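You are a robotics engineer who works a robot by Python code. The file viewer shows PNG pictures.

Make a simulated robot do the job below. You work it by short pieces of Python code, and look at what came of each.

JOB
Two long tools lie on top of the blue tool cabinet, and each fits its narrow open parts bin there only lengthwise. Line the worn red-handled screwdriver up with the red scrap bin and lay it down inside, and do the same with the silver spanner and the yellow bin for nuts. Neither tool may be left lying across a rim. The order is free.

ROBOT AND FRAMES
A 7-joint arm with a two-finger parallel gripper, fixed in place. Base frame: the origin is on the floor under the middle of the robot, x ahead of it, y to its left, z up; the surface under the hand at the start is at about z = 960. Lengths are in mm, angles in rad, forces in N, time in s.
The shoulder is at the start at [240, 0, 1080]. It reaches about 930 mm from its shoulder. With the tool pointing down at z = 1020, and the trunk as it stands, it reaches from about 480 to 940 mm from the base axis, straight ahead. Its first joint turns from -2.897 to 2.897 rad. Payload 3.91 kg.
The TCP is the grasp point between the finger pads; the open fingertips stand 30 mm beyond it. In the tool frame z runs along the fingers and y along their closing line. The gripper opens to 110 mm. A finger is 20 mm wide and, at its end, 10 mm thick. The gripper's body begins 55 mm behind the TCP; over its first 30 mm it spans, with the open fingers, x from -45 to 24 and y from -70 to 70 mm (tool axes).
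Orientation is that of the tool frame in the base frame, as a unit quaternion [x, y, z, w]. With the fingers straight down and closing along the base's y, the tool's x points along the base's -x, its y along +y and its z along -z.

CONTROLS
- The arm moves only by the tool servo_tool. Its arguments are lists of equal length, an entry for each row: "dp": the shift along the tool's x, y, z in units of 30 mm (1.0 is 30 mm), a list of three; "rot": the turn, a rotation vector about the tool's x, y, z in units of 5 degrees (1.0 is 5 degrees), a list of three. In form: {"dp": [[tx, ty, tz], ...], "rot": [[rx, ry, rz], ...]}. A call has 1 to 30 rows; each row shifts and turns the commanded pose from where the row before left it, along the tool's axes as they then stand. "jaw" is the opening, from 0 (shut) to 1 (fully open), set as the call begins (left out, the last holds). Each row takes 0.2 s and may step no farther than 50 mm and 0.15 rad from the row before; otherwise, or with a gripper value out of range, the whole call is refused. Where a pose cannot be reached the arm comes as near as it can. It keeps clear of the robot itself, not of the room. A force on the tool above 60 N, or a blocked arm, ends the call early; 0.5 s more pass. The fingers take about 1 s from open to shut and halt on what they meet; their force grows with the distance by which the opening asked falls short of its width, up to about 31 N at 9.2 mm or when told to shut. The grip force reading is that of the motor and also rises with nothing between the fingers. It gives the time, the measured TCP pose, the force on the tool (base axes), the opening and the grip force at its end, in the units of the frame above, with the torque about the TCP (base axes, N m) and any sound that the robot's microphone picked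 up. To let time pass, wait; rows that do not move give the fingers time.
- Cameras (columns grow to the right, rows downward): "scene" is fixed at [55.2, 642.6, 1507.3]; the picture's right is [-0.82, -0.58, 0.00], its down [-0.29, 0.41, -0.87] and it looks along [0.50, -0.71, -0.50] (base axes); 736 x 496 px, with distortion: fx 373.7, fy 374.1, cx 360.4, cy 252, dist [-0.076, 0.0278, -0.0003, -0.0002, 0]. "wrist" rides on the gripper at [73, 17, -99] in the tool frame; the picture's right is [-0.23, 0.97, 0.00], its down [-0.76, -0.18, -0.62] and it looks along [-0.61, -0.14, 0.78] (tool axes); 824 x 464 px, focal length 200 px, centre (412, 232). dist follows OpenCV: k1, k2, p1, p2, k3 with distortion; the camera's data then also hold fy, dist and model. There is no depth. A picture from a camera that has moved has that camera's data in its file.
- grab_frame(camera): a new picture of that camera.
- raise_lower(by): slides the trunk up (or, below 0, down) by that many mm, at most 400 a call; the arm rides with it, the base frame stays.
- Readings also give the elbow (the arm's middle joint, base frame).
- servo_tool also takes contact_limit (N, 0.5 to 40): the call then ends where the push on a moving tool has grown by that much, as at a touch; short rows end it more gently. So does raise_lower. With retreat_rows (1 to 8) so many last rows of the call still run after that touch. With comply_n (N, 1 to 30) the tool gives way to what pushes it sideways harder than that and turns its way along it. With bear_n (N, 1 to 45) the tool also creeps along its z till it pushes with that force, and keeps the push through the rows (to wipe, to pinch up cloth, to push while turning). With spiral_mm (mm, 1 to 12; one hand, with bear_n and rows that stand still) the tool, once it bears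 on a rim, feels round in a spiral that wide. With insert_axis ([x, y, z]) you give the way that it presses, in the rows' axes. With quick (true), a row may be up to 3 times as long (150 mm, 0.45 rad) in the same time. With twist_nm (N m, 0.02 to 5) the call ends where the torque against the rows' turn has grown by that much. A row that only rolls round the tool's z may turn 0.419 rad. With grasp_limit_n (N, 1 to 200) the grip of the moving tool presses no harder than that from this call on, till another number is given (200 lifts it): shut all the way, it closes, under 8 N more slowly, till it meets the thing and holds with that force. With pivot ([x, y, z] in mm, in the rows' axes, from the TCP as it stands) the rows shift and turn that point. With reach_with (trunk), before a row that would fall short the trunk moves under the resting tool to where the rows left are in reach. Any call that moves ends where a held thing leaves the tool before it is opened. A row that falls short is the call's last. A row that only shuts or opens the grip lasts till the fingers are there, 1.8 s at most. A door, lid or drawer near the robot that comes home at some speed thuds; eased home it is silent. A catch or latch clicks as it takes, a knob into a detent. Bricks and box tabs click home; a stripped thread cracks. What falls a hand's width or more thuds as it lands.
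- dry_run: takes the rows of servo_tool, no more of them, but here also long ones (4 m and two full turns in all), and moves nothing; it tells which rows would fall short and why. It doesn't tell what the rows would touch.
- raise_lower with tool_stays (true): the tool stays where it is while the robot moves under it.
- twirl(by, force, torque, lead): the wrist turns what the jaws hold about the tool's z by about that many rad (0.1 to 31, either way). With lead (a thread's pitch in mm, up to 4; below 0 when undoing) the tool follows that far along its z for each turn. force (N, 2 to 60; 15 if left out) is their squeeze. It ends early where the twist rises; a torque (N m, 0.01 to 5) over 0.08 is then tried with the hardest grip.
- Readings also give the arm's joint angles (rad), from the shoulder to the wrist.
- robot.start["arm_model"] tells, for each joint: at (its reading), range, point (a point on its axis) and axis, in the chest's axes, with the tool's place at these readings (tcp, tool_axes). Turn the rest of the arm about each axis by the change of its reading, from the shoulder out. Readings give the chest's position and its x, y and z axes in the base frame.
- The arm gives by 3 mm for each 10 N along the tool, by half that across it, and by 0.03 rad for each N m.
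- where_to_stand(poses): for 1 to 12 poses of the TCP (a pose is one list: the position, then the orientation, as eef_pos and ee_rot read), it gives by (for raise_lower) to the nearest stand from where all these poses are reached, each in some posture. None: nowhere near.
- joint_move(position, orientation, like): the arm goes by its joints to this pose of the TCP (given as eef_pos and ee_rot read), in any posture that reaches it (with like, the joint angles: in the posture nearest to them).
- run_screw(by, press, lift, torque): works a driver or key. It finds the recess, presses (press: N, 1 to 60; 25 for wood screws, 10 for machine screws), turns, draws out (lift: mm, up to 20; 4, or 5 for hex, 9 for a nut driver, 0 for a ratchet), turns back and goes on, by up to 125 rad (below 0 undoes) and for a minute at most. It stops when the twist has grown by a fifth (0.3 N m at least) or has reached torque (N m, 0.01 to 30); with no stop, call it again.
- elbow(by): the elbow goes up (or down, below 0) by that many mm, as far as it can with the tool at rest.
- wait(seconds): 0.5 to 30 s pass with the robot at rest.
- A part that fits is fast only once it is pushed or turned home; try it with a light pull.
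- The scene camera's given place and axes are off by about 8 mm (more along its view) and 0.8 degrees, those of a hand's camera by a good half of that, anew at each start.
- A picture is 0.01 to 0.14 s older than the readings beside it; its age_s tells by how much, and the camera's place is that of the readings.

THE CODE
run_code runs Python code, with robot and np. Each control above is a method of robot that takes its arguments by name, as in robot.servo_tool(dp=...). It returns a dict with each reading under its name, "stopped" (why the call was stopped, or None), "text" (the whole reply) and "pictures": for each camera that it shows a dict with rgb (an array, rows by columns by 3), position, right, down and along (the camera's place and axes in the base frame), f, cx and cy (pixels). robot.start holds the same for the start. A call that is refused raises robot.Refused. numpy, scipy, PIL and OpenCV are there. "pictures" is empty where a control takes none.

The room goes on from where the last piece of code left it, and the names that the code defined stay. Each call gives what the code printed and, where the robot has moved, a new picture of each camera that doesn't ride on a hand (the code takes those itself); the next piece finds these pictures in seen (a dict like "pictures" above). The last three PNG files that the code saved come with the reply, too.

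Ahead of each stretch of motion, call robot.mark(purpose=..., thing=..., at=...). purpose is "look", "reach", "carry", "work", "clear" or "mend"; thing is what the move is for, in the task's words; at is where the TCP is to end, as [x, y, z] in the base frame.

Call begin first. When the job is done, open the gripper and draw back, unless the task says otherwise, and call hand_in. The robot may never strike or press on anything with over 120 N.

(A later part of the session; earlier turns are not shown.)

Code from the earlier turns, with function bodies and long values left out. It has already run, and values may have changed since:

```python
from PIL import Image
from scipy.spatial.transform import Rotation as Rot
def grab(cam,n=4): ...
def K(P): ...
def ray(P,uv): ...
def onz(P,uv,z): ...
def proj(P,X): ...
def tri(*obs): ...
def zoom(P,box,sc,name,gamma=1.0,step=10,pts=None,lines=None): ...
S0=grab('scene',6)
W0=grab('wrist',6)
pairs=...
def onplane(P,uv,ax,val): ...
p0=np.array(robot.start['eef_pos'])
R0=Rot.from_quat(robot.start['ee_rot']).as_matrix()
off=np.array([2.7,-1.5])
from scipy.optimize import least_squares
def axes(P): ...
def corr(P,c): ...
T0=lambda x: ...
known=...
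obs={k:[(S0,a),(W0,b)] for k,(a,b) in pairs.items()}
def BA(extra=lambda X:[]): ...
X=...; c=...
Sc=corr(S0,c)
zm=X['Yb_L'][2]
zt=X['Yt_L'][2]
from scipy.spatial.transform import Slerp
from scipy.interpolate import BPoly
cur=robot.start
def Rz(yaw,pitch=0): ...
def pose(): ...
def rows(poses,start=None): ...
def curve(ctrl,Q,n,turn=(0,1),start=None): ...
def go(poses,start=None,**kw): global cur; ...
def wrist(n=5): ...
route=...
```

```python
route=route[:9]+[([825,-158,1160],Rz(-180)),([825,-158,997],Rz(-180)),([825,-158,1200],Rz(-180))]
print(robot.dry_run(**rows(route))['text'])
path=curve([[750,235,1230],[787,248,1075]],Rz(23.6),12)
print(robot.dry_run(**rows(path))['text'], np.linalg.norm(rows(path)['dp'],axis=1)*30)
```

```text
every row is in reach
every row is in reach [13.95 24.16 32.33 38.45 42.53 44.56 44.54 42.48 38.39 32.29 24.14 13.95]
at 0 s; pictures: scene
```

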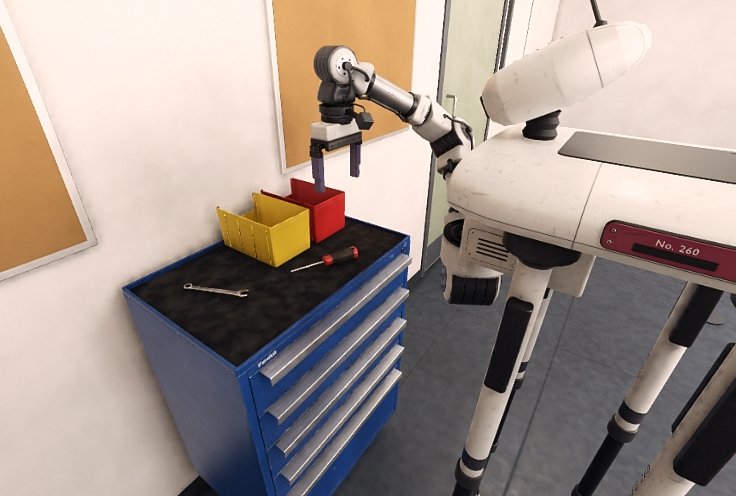

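```python
robot.mark(purpose="reach",thing="silver spanner",at=[787,248,993])
path=curve([[765,240,1230],[787,248,1060]],Rz(23.6),13)
go(path,jaw=0.42)
W1=wrist(); S1=grab('scene'); p1,R1=pose()
Image.fromarray(W1['rgb']).resize((1648,928),Image.LANCZOS).save('w.png')
```

```text
clock: 3.0
eef_pos: [788.0, 247.6, 1061.5]
ee_rot: [-0.202, 0.979, -0.001, -0.001]
wrist_force: [0.6, -0.2, 0.0]
torque: [-0.02, -0.03, 0.0]
opening: 46.6
gripper_force: 0.1
joint angles: [0.22, 1.894, -1.503, 1.225, -1.288, 1.742, -2.508]
elbow: [580.2, -40.8, 1196.6]
joints allow a turn about the tool's z of: [5.585, -0.524]
trunk travel left (down, up): [-595.0, 88.0]
chest position: [140.4, 0.5, 1077.8]
chest axes: [[1.0, 0.0, 0.0], [0.0, 1.0, 0.0001], [0.0, -0.0001, 1.0]]
at 3 s; pictures: scene, w.png
```

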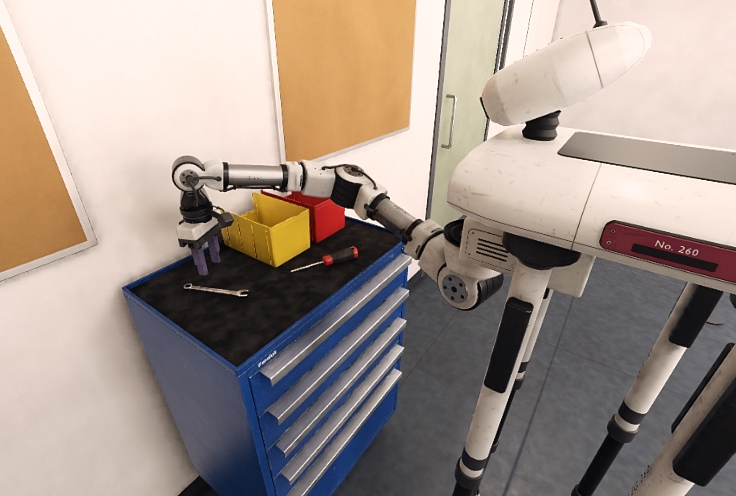

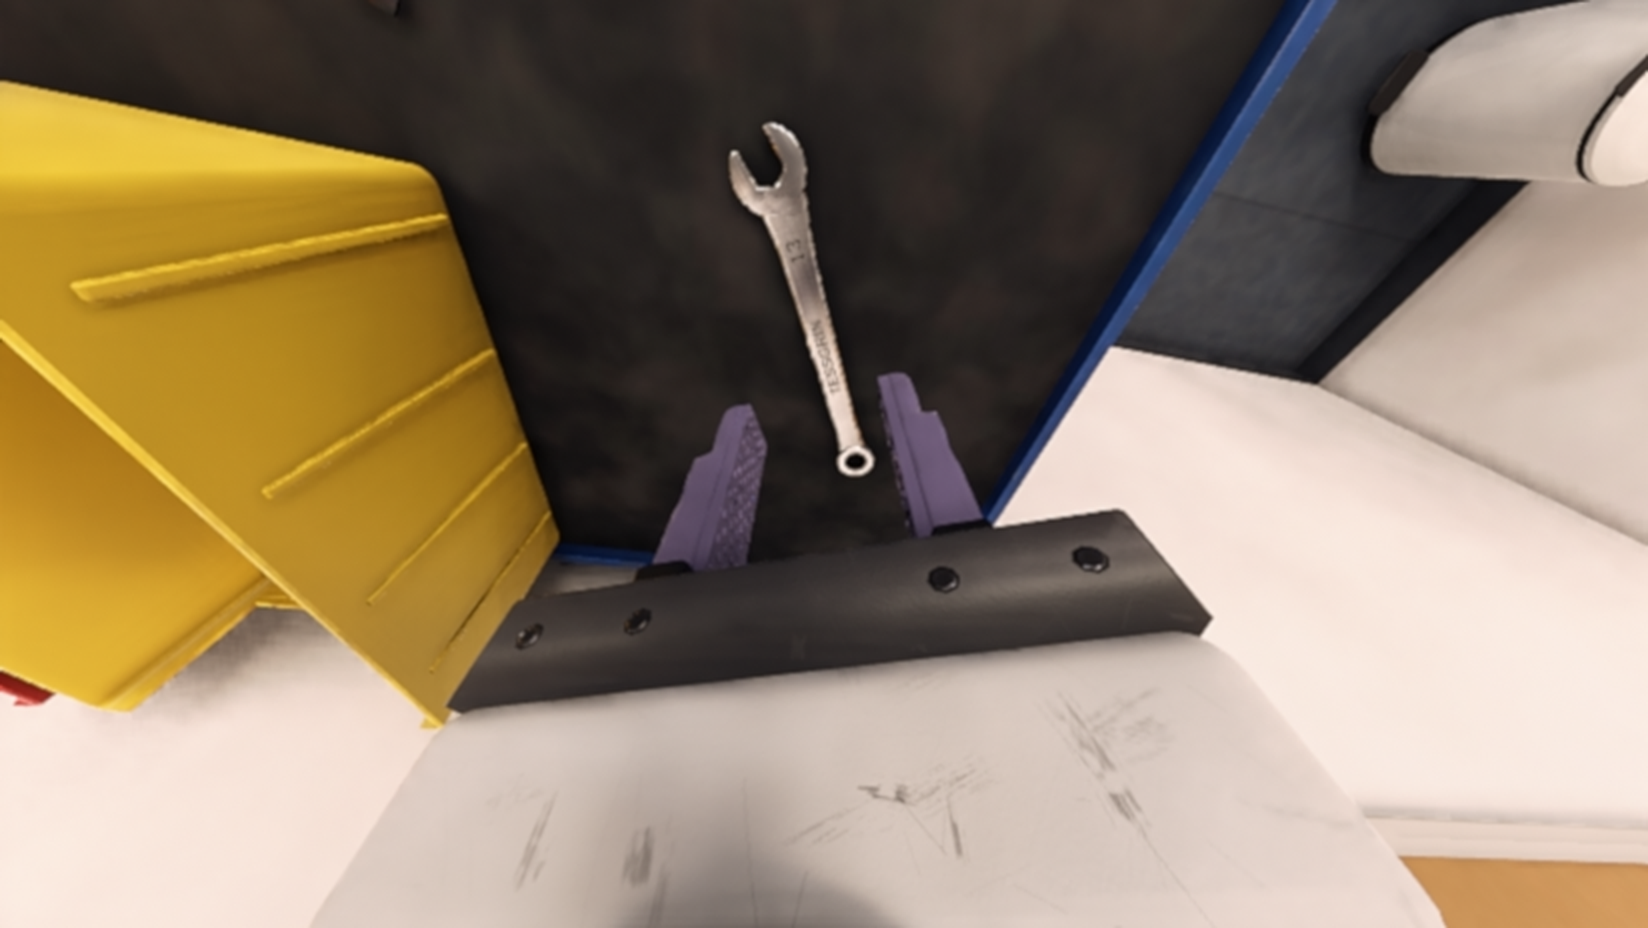

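```python
zoom(W1,(335,50,485,250),7,'a.png',0.8)
zoom(S1,(165,195,255,300),11,'b.png',0.6)
zoom(W1,(140,0,310,380),4,'c.png',0.6,step=20)
print({k:v for k,v in W1.items() if k!='rgb'})
```

```text
{'position': array([ 713.7,  234.9, 1159.7]), 'right': array([-0.18,  0.98, -0.  ]), 'down': array([0.77, 0.14, 0.62]), 'along': array([ 0.61,  0.11, -0.78]), 'f': 199.8, 'cx': 412.0, 'cy': 232.0, 'age_s': 0.042, 'p': array([ 788. ,  247.6, 1061.5]), 'R': array([[-0.92, -0.4 , -0.  ],
       [-0.4 ,  0.92, -0.  ],
       [ 0.  , -0.  , -1.  ]])}
at 3 s; pictures: a.png, b.png, c.png
```

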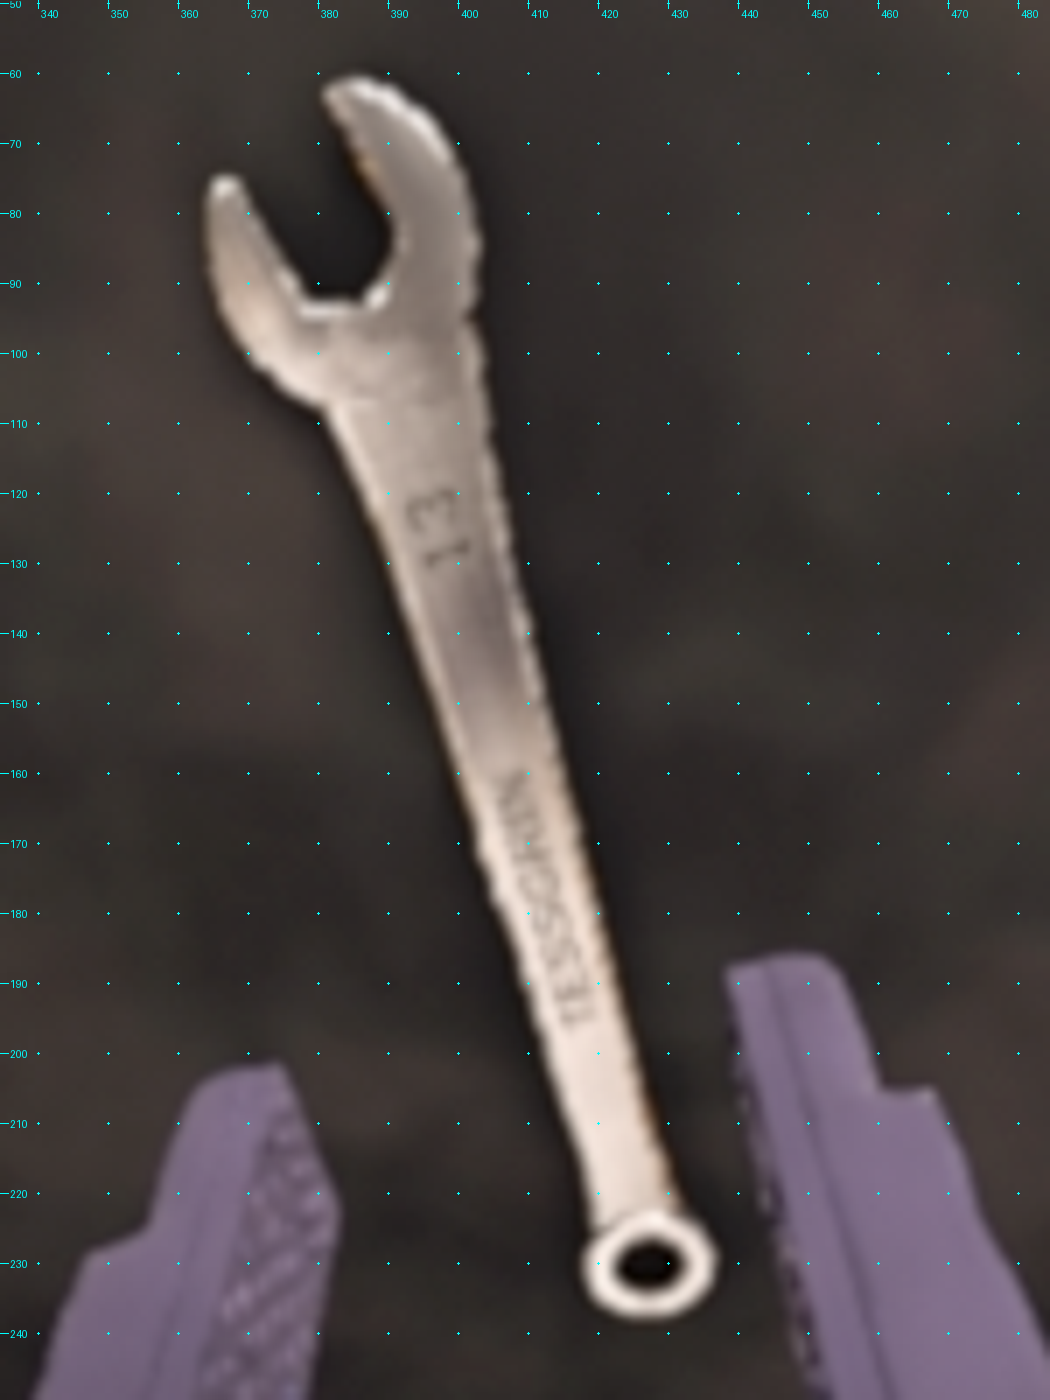

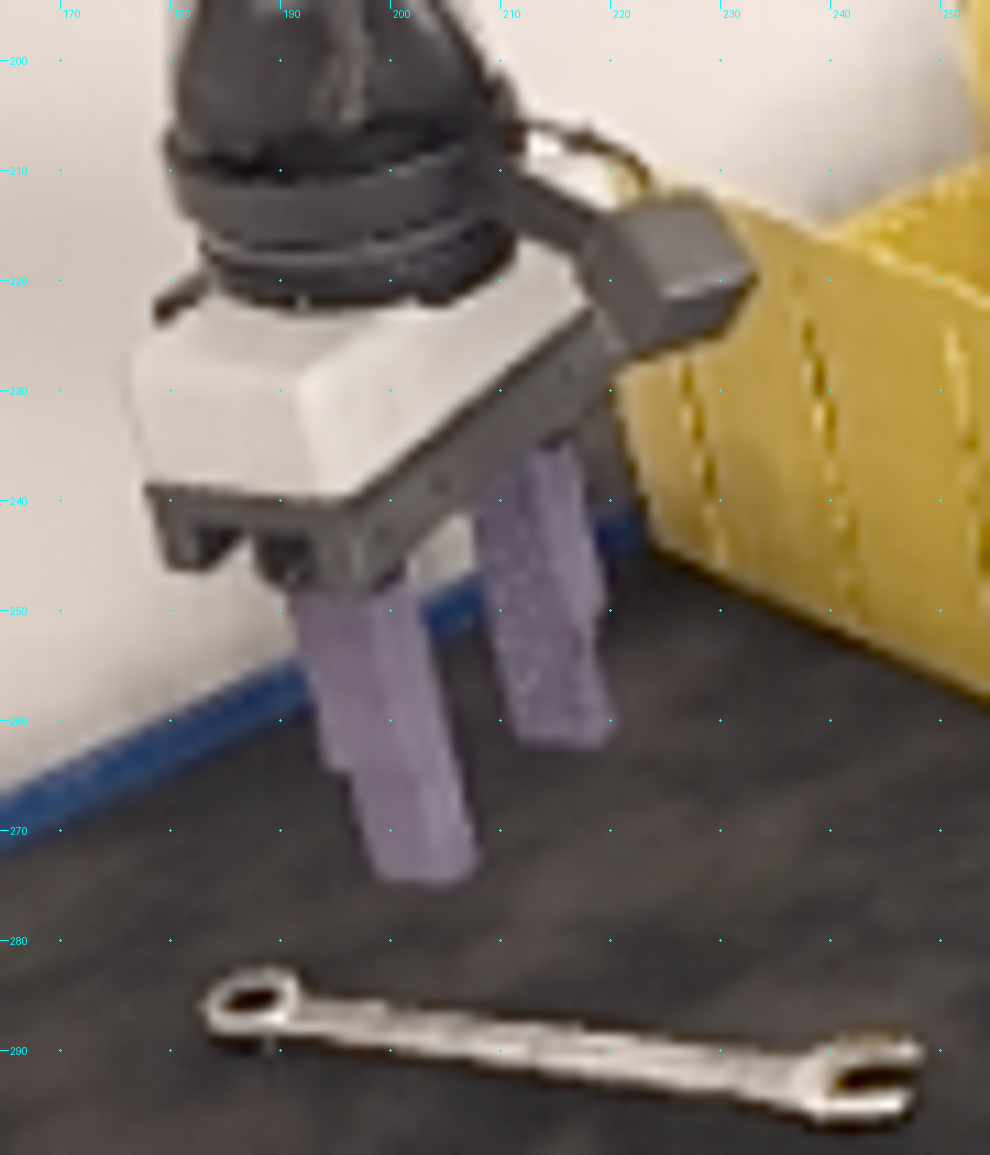

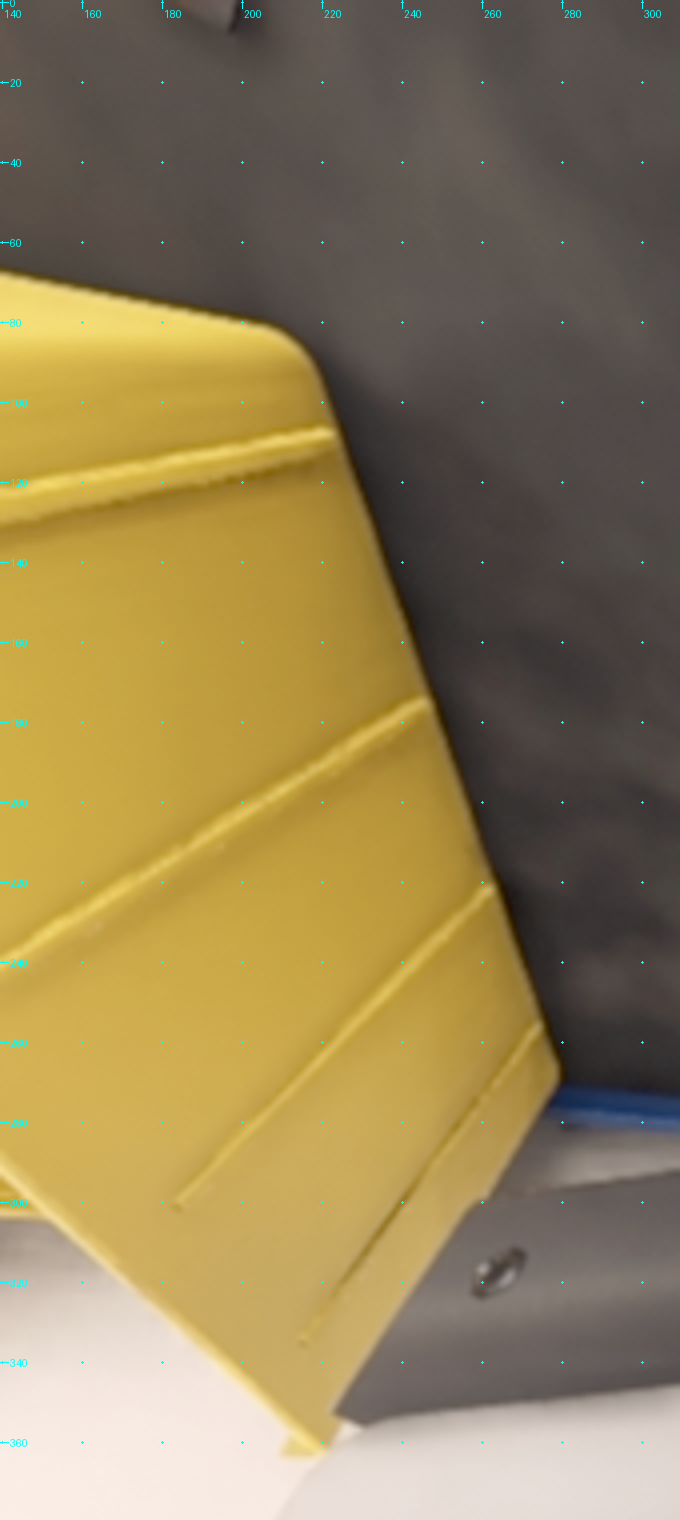

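```python
T1=lambda x:p1+R1.apply(x)
h=23.3
known+=[(W1,T1([9.5,h,30]),(438,187.7),1),(W1,T1([9.5,-h,30]),(375,201),1),(W1,T1([-9.5,-h,30]),(383.3,222),1),
(S1,T1([-10,h+10,30]),(198.5,274.7),.7),(S1,T1([10,h+10,30]),(206,275.2),.7),(S1,T1([10,h,30]),(208.3,273),.7),(S1,T1([-10,-h,30]),(211.5,262.2),.7),(S1,T1([10,-h,30]),(219,262.7),.7)]
obs['ring']=[(S0,(187.4,285.3)),(W1,(427.2,230))]
obs['throat']=[(S0,(239.7,293)),(W1,(384.5,93))]
obs['jawR']=[(S0,(248,290)),(W1,(366.5,75))]
obs['jawL']=[(S0,(247,294.5)),(W1,(382,61.5))]
obs['Yb_L'].append((W1,(214,84)))
obs['Yb_BL']=[(S0,(223.7,244.3)),(W1,(280,268))]
obs['Yt_BL']=[(S0,(216,206.8)),(W1,(221,363))]
ex=lambda X:[(X['Yb_L'][2]-960)/4,(X['cabFL'][2]-X['cabFR'][2])/.5,(X['Yb_L'][2]-X['Rb_L'][2])/.5,(X['Yb_L'][2]-X['Yb_R'][2])/.5,(X['Yb_L'][2]-X['Yb_BL'][2])/.5,(X['Yt_L'][2]-X['Yt_R'][2])/.5,(X['Yt_L'][2]-X['Yt_BL'][2])/.5,(X['Yt_L'][2]-X['Rt_L'][2])/.5]
c,X=BA(ex)
Wc=corr(W1,c); z=X['throat'][2]-1
pp={k:onz(Wc,uv,z) for k,uv in dict(a1=(390,130),a2=(408.3,130),b1=(414.7,210),b2=(429,210),m1=(400,160),m2=(415.3,160),end=(428.5,238),tip=(386,60.3),sdtip=(198,7.5),sdtip2=(185,2)).items()}
for k in pp: print(k,pp[k])
a=(pp['a1']+pp['a2'])/2;b=(pp['b1']+pp['b2'])/2; print(a,b,np.degrees(np.arctan2(*(b-a)[1::-1])))
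# camera housing corners from the two scene pictures, in tool frame
def intool(P,p,R):
    Q=corr(P,c); Q=dict(Q); Q['position']=R.T@(Q['position']-p)
    for k in('right','down','along'): Q[k]=R.T@Q[k]
    return Q
A0=intool(S0,p0,R0);A1=intool(S1,p1,R1.as_matrix())
for k,(u,v) in dict(c_top=((363.7,120.7),(225,221.3)),c_out=((373.3,121),(233.5,219.5)),c_low=((359,129),(221.5,227.5)),c_low2=((368.5,129.5),(229.5,225)),rail=((328,141),(196.5,240.3)),railb=((310.5,138),(177.7,238.5)),railR=((361,131),(218.5,222.5))).items(): print(k,tri((A0,u),(A1,v)))
```

```text
cost 15.176282733971338 scene [-0.51  6.79  4.14] [0.27 0.24 0.17] wrist [ 3.63  2.45 -0.83] [-0.16 -0.36 -0.32]
Yb_L [746.33  81.5  960.37] [0.92 1.27 1.51] [0.2, 0.3, 0.0]
Yb_R [746.23 -60.53 960.34] [2.29 2.04 1.58] [0.3, 0.3]
Yt_L [ 743.56   85.3  1083.38] [2.03 1.3  1.61] [0.2, 0.1]
Yt_R [ 745.99  -66.27 1083.39] [2.34 1.87 1.65] [0.1, 0.1]
Rb_L [746.59 -89.42 960.33] [2.35 2.15 1.58] [0.3, 0.2]
Rt_L [ 745.68  -86.72 1083.34] [2.4  1.99 1.66] [0.3, 0.2]
sh_end [693.06  78.02 967.86] [2.28 1.59 2.74] [0.3, 0.2]
sh_root [650.66  -7.12 970.73] [2.26 1.93 3.05] [0.2, 0.2]
cabFL [529.28 387.06 967.32] [1.4  1.31 1.97] [0.1, 0.1]
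cabFR [ 532.05 -288.82  967.35] [2.02 3.57 2.01] [0.3, 0.1]
ring [854.18 282.08 970.05] [1.98 0.82 2.35] [0.3, 0.1]
throat [727.16 217.17 963.51] [0.73 0.68 2.24] [0.9, 0.2]
jawR [718.   202.64 966.88] [0.7  0.74 2.24] [0.7, 0.2]
jawL [708.01 213.31 964.22] [0.68 0.66 2.07] [0.2, 0.1]
Yb_BL [972.36  83.51 960.38] [2.8  1.85 1.59] [0.5, 0.2]
Yt_BL [ 978.89   83.07 1083.38] [5.59 3.38 1.66] [0.8, 0.2]
known [0.8, 2.0, 1.2, 1.0, 0.5, 0.4, 0.1, 0.3, 0.2, 0.3, 1.7, 1.2, 1.1, 0.5, 0.1, 0.1, 0.4, 0.4]
a1 [753.73 224.43 962.51]
a2 [750.74 240.66 962.51]
b1 [833.28 262.55 962.51]
b2 [830.26 279.01 962.51]
m1 [778.76 237.2  962.51]
m2 [776.03 252.05 962.51]
end [872.37 288.49 962.51]
tip [706.8  216.03 962.51]
sdtip [702.98  90.2  962.51]
sdtip2 [701.84  82.97 962.51]
[752.24 232.54 962.51] [831.77 270.78 962.51] 25.67502507914244
c_top (array([  87.82,   29.47, -114.66]), [0.4, 0.4])
c_out (array([  99.34,   15.18, -113.24]), [0.2, 0.2])
c_low (array([ 75.61,  27.71, -98.16]), [0.8, 0.8])
c_low2 (array([ 81.97,   6.14, -94.37]), [0.9, 0.9])
rail (array([ 22.75,  52.24, -73.77]), [0.7, 0.7])
railb (array([-23.84,  51.45, -73.01]), [0.3, 0.3])
railR (array([ 34.36, -30.41, -79.3 ]), [4.6, 4.6])
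at 3 s; pictures: none, as the robot has not moved
```

```python
robot.mark(purpose="reach",thing="silver spanner",at=[788,249.7,991])
G=Rz(25.7)
go(curve([[788,249.7,999]],G,5))
go([([788,249.7,z],G) for z in (996,994,992.5,991.5,990.5)],contact_limit=3)
W2=wrist(); zoom(W2,(300,0,520,300),4,'a.png',0.7,step=20)
```

```text
clock: 4.5
eef_pos: [786.8, 248.7, 997.4]
ee_rot: [-0.223, 0.975, 0.001, 0.003]
wrist_force: [-0.5, -0.1, 0.4]
torque: [-0.02, 0.02, 0.01]
opening: 46.6
gripper_force: 0.2
joint angles: [0.248, 1.81, -1.548, 1.318, -1.347, 1.646, -2.51]
elbow: [588.3, -52.9, 1164.4]
joints allow a turn about the tool's z of: [5.585, -0.349]
trunk travel left (down, up): [-595.0, 88.0]
chest position: [140.4, 0.7, 1077.8]
chest axes: [[1.0, 0.0, 0.0], [0.0, 1.0, -0.0001], [0.0, 0.0001, 1.0]]
clock: 5.8
eef_pos: [788.0, 251.3, 990.7]
ee_rot: [-0.223, 0.975, -0.001, -0.001]
wrist_force: [-0.3, -0.5, -0.4]
torque: [0.01, 0.01, -0.04]
opening: 46.6
gripper_force: 0.1
joint angles: [0.239, 1.801, -1.557, 1.307, -1.351, 1.646, -2.513]
elbow: [590.3, -51.8, 1164.3]
joints allow a turn about the tool's z of: [5.585, -0.349]
trunk travel left (down, up): [-595.0, 88.0]
chest position: [140.5, 0.6, 1077.8]
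chest axes: [[1.0, 0.0, -0.0001], [0.0, 1.0, 0.0], [0.0001, 0.0, 1.0]]
at 6 s; pictures: scene, a.png
```

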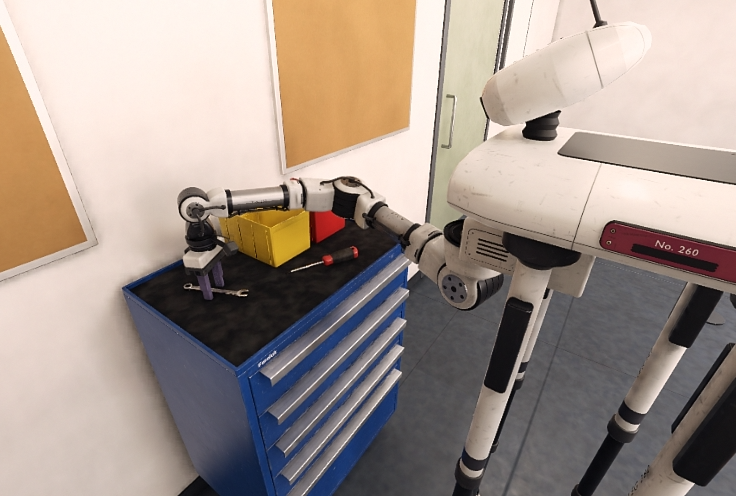

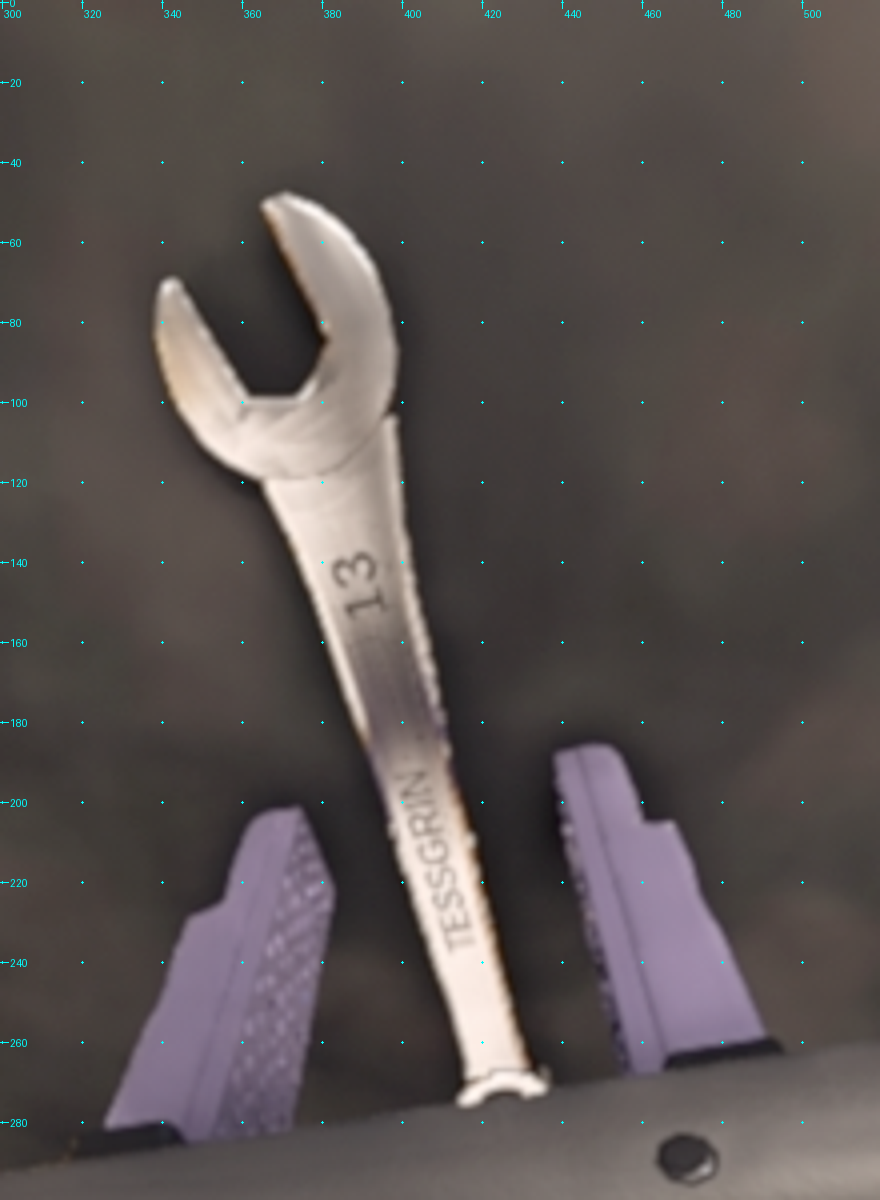

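```python
cmd=(np.array([788.2,251.1,990.6]),Rot.from_quat(cur['ee_rot']))
cur=robot.servo_tool(dp=[[0,0,0]],rot=[[0,0,0]],jaw=0); print(cur['text'])
W3=wrist(); zoom(W3,(300,0,520,300),4,'a.png',0.7,step=20)
```

```text
clock: 6.9
eef_pos: [787.9, 251.2, 990.8]
ee_rot: [-0.223, 0.975, -0.001, -0.001]
wrist_force: [-0.1, -0.9, 0.8]
mean force: [0.18, -0.33, -0.03]
torque: [-0.02, 0.03, 0.01]
opening: 12.8
gripper_force: 30.9
joint angles: [0.239, 1.801, -1.557, 1.307, -1.351, 1.646, -2.513]
elbow: [590.3, -51.8, 1164.3]
joints allow a turn about the tool's z of: [5.585, -0.349]
trunk travel left (down, up): [-595.0, 88.0]
chest position: [140.4, 0.6, 1077.8]
chest axes: [[1.0, 0.0, 0.0], [0.0, 1.0, 0.0], [0.0, 0.0, 1.0]]
at 7 s; pictures: scene, a.png
```

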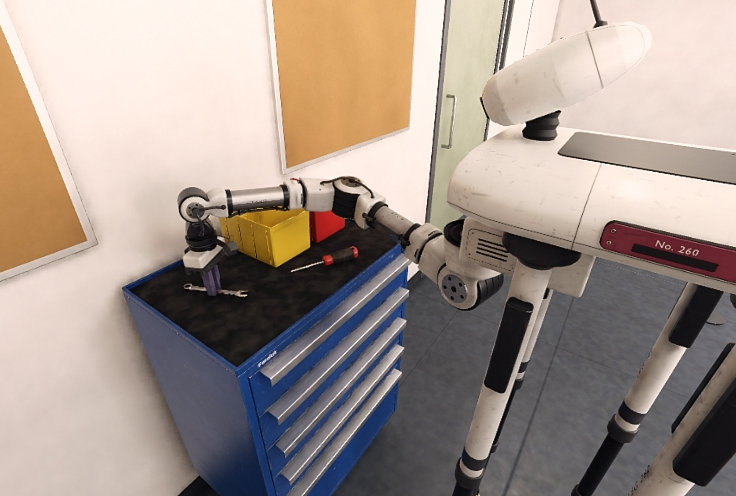

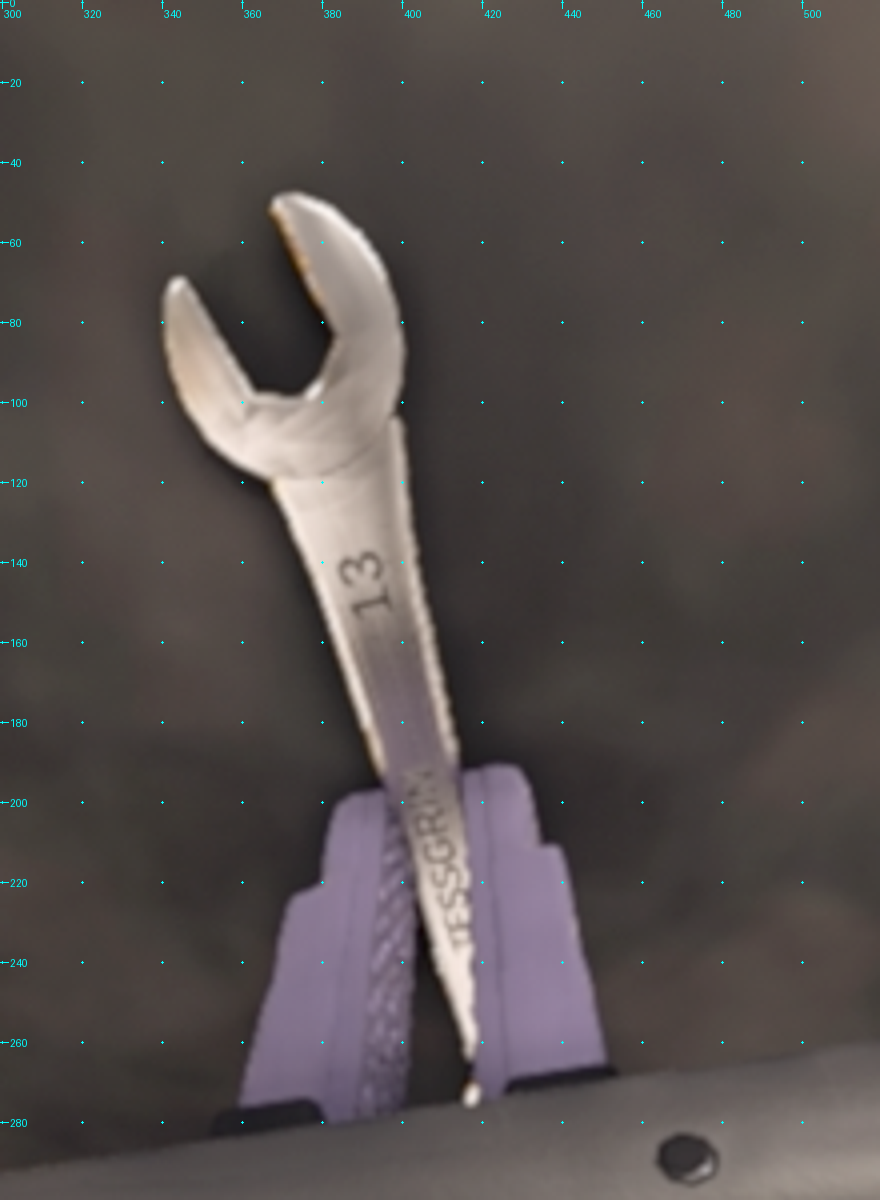

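```python
def go(poses,**kw):
    global cur,cmd
    cur=robot.servo_tool(**rows(poses,cmd),**kw); print(cur['text'])
    cmd=pose() if cur['stopped'] else (np.array(poses[-1][0],float),poses[-1][1]); return cur
path=curve([[788,251,1170],[795,245,1215],[858,40,1200],[862,10,1150]],Rz(0),16,turn=(.1,.9),start=cmd)
print(np.array([p for p,_ in path]))
t=robot.dry_run(**rows(path+[([862,10,1070],Rz(0)),([862,10,995],Rz(0))],cmd))['text']; print(t)
if t.startswith('every'):
    robot.mark(purpose="carry",thing="silver spanner",at=[862,10,997])
    go(path)
    W4=wrist(); S4=grab('scene')
    Image.fromarray(W4['rgb']).resize((1648,928),Image.LANCZOS).save('w.png')
```

```text
[[ 788.2   251.09 1000.48]
 [ 788.24  250.99 1016.68]
 [ 788.44  250.61 1038.29]
 [ 788.99  249.41 1064.38]
 [ 790.33  246.2  1093.91]
 [ 793.26  238.52 1125.24]
 [ 799.02  222.3  1154.65]
 [ 807.9   195.89 1175.69]
 [ 818.15  164.08 1186.24]
 [ 828.29  131.55 1189.28]
 [ 837.67  100.56 1187.54]
 [ 845.92   72.43 1182.61]
 [ 852.72   48.26 1175.44]
 [ 857.79   29.16 1166.74]
 [ 860.85   16.24 1157.52]
 [ 862.     10.   1150.  ]]
every row is in reach
clock: 10.6
eef_pos: [863.2, 9.0, 1148.3]
ee_rot: [-0.002, 1.0, -0.002, 0.0]
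wrist_force: [0.0, -0.4, -0.6]
torque: [0.0, 0.01, -0.02]
opening: 12.8
gripper_force: 30.7
joint angles: [0.468, 1.984, -1.468, 0.883, -1.304, 1.906, -2.663]
elbow: [549.5, -118.7, 1226.0]
joints allow a turn about the tool's z of: [5.76, -0.349]
trunk travel left (down, up): [-595.0, 88.0]
chest position: [140.5, 0.6, 1077.8]
chest axes: [[1.0, 0.0, -0.0001], [0.0, 1.0, 0.0], [0.0001, 0.0, 1.0]]
at 11 s; pictures: scene, w.png
```

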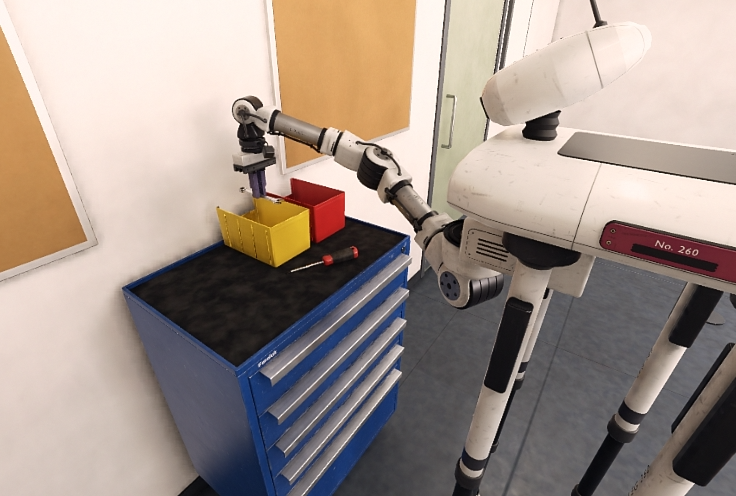

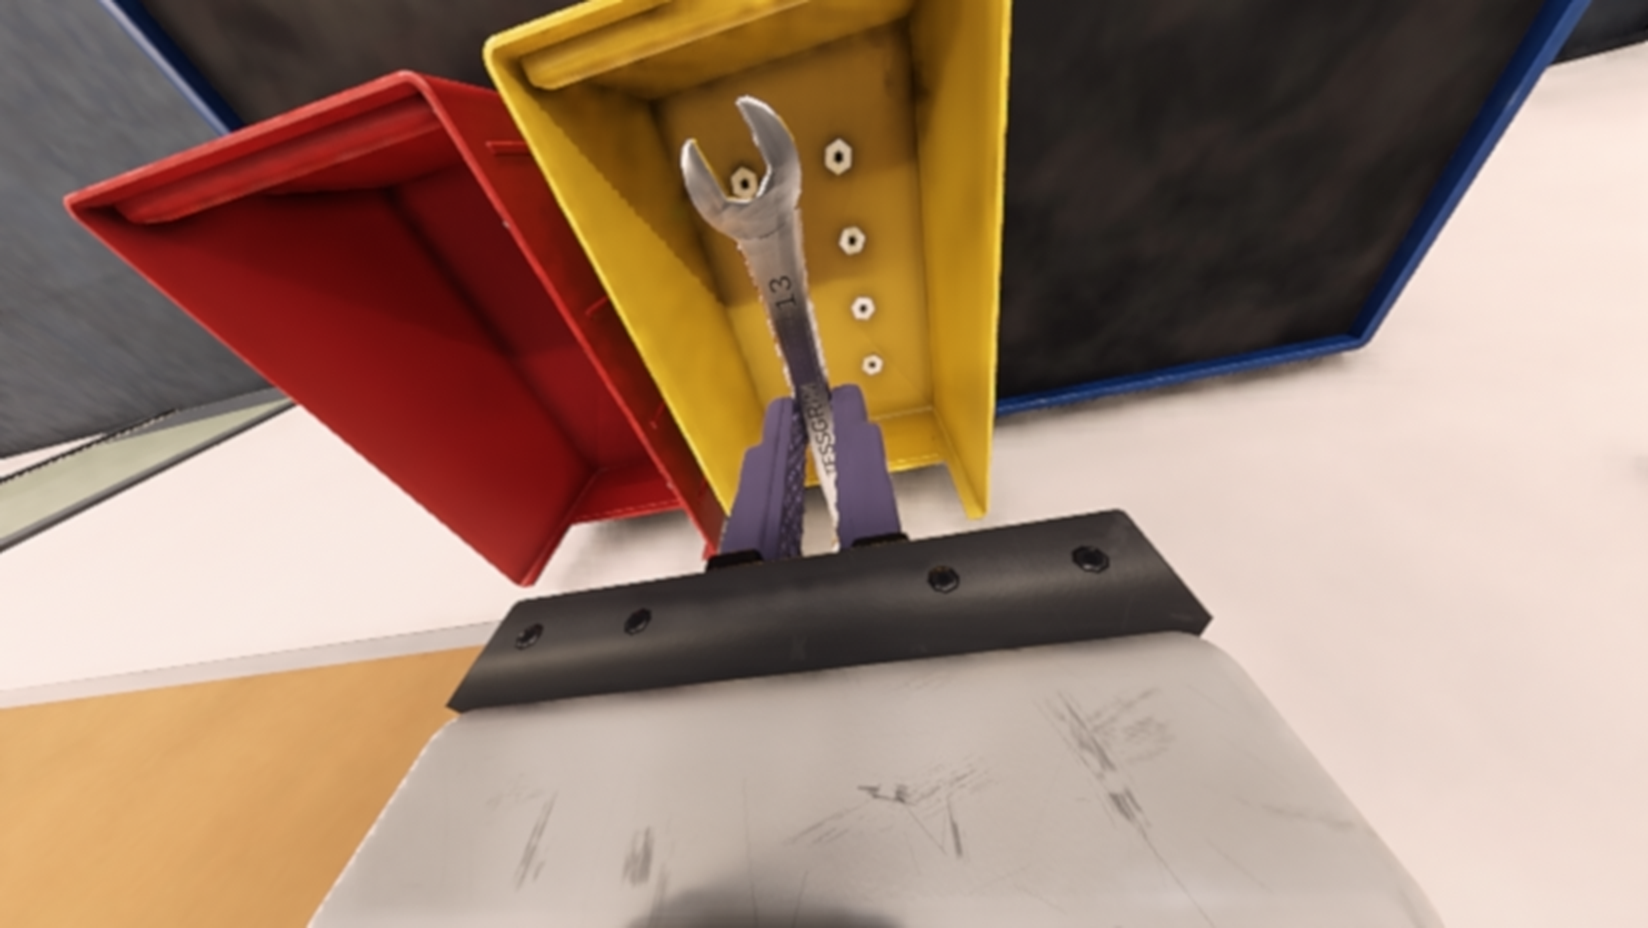

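```python
zoom(W4,(230,0,520,280),5,'a.png',0.7)
zoom(W4,(20,20,280,150),6,'b.png',0.55)
zoom(W4,(220,190,380,305),9,'c.png',0.55)
```

```text
at 11 s; pictures: a.png, b.png, c.png
```

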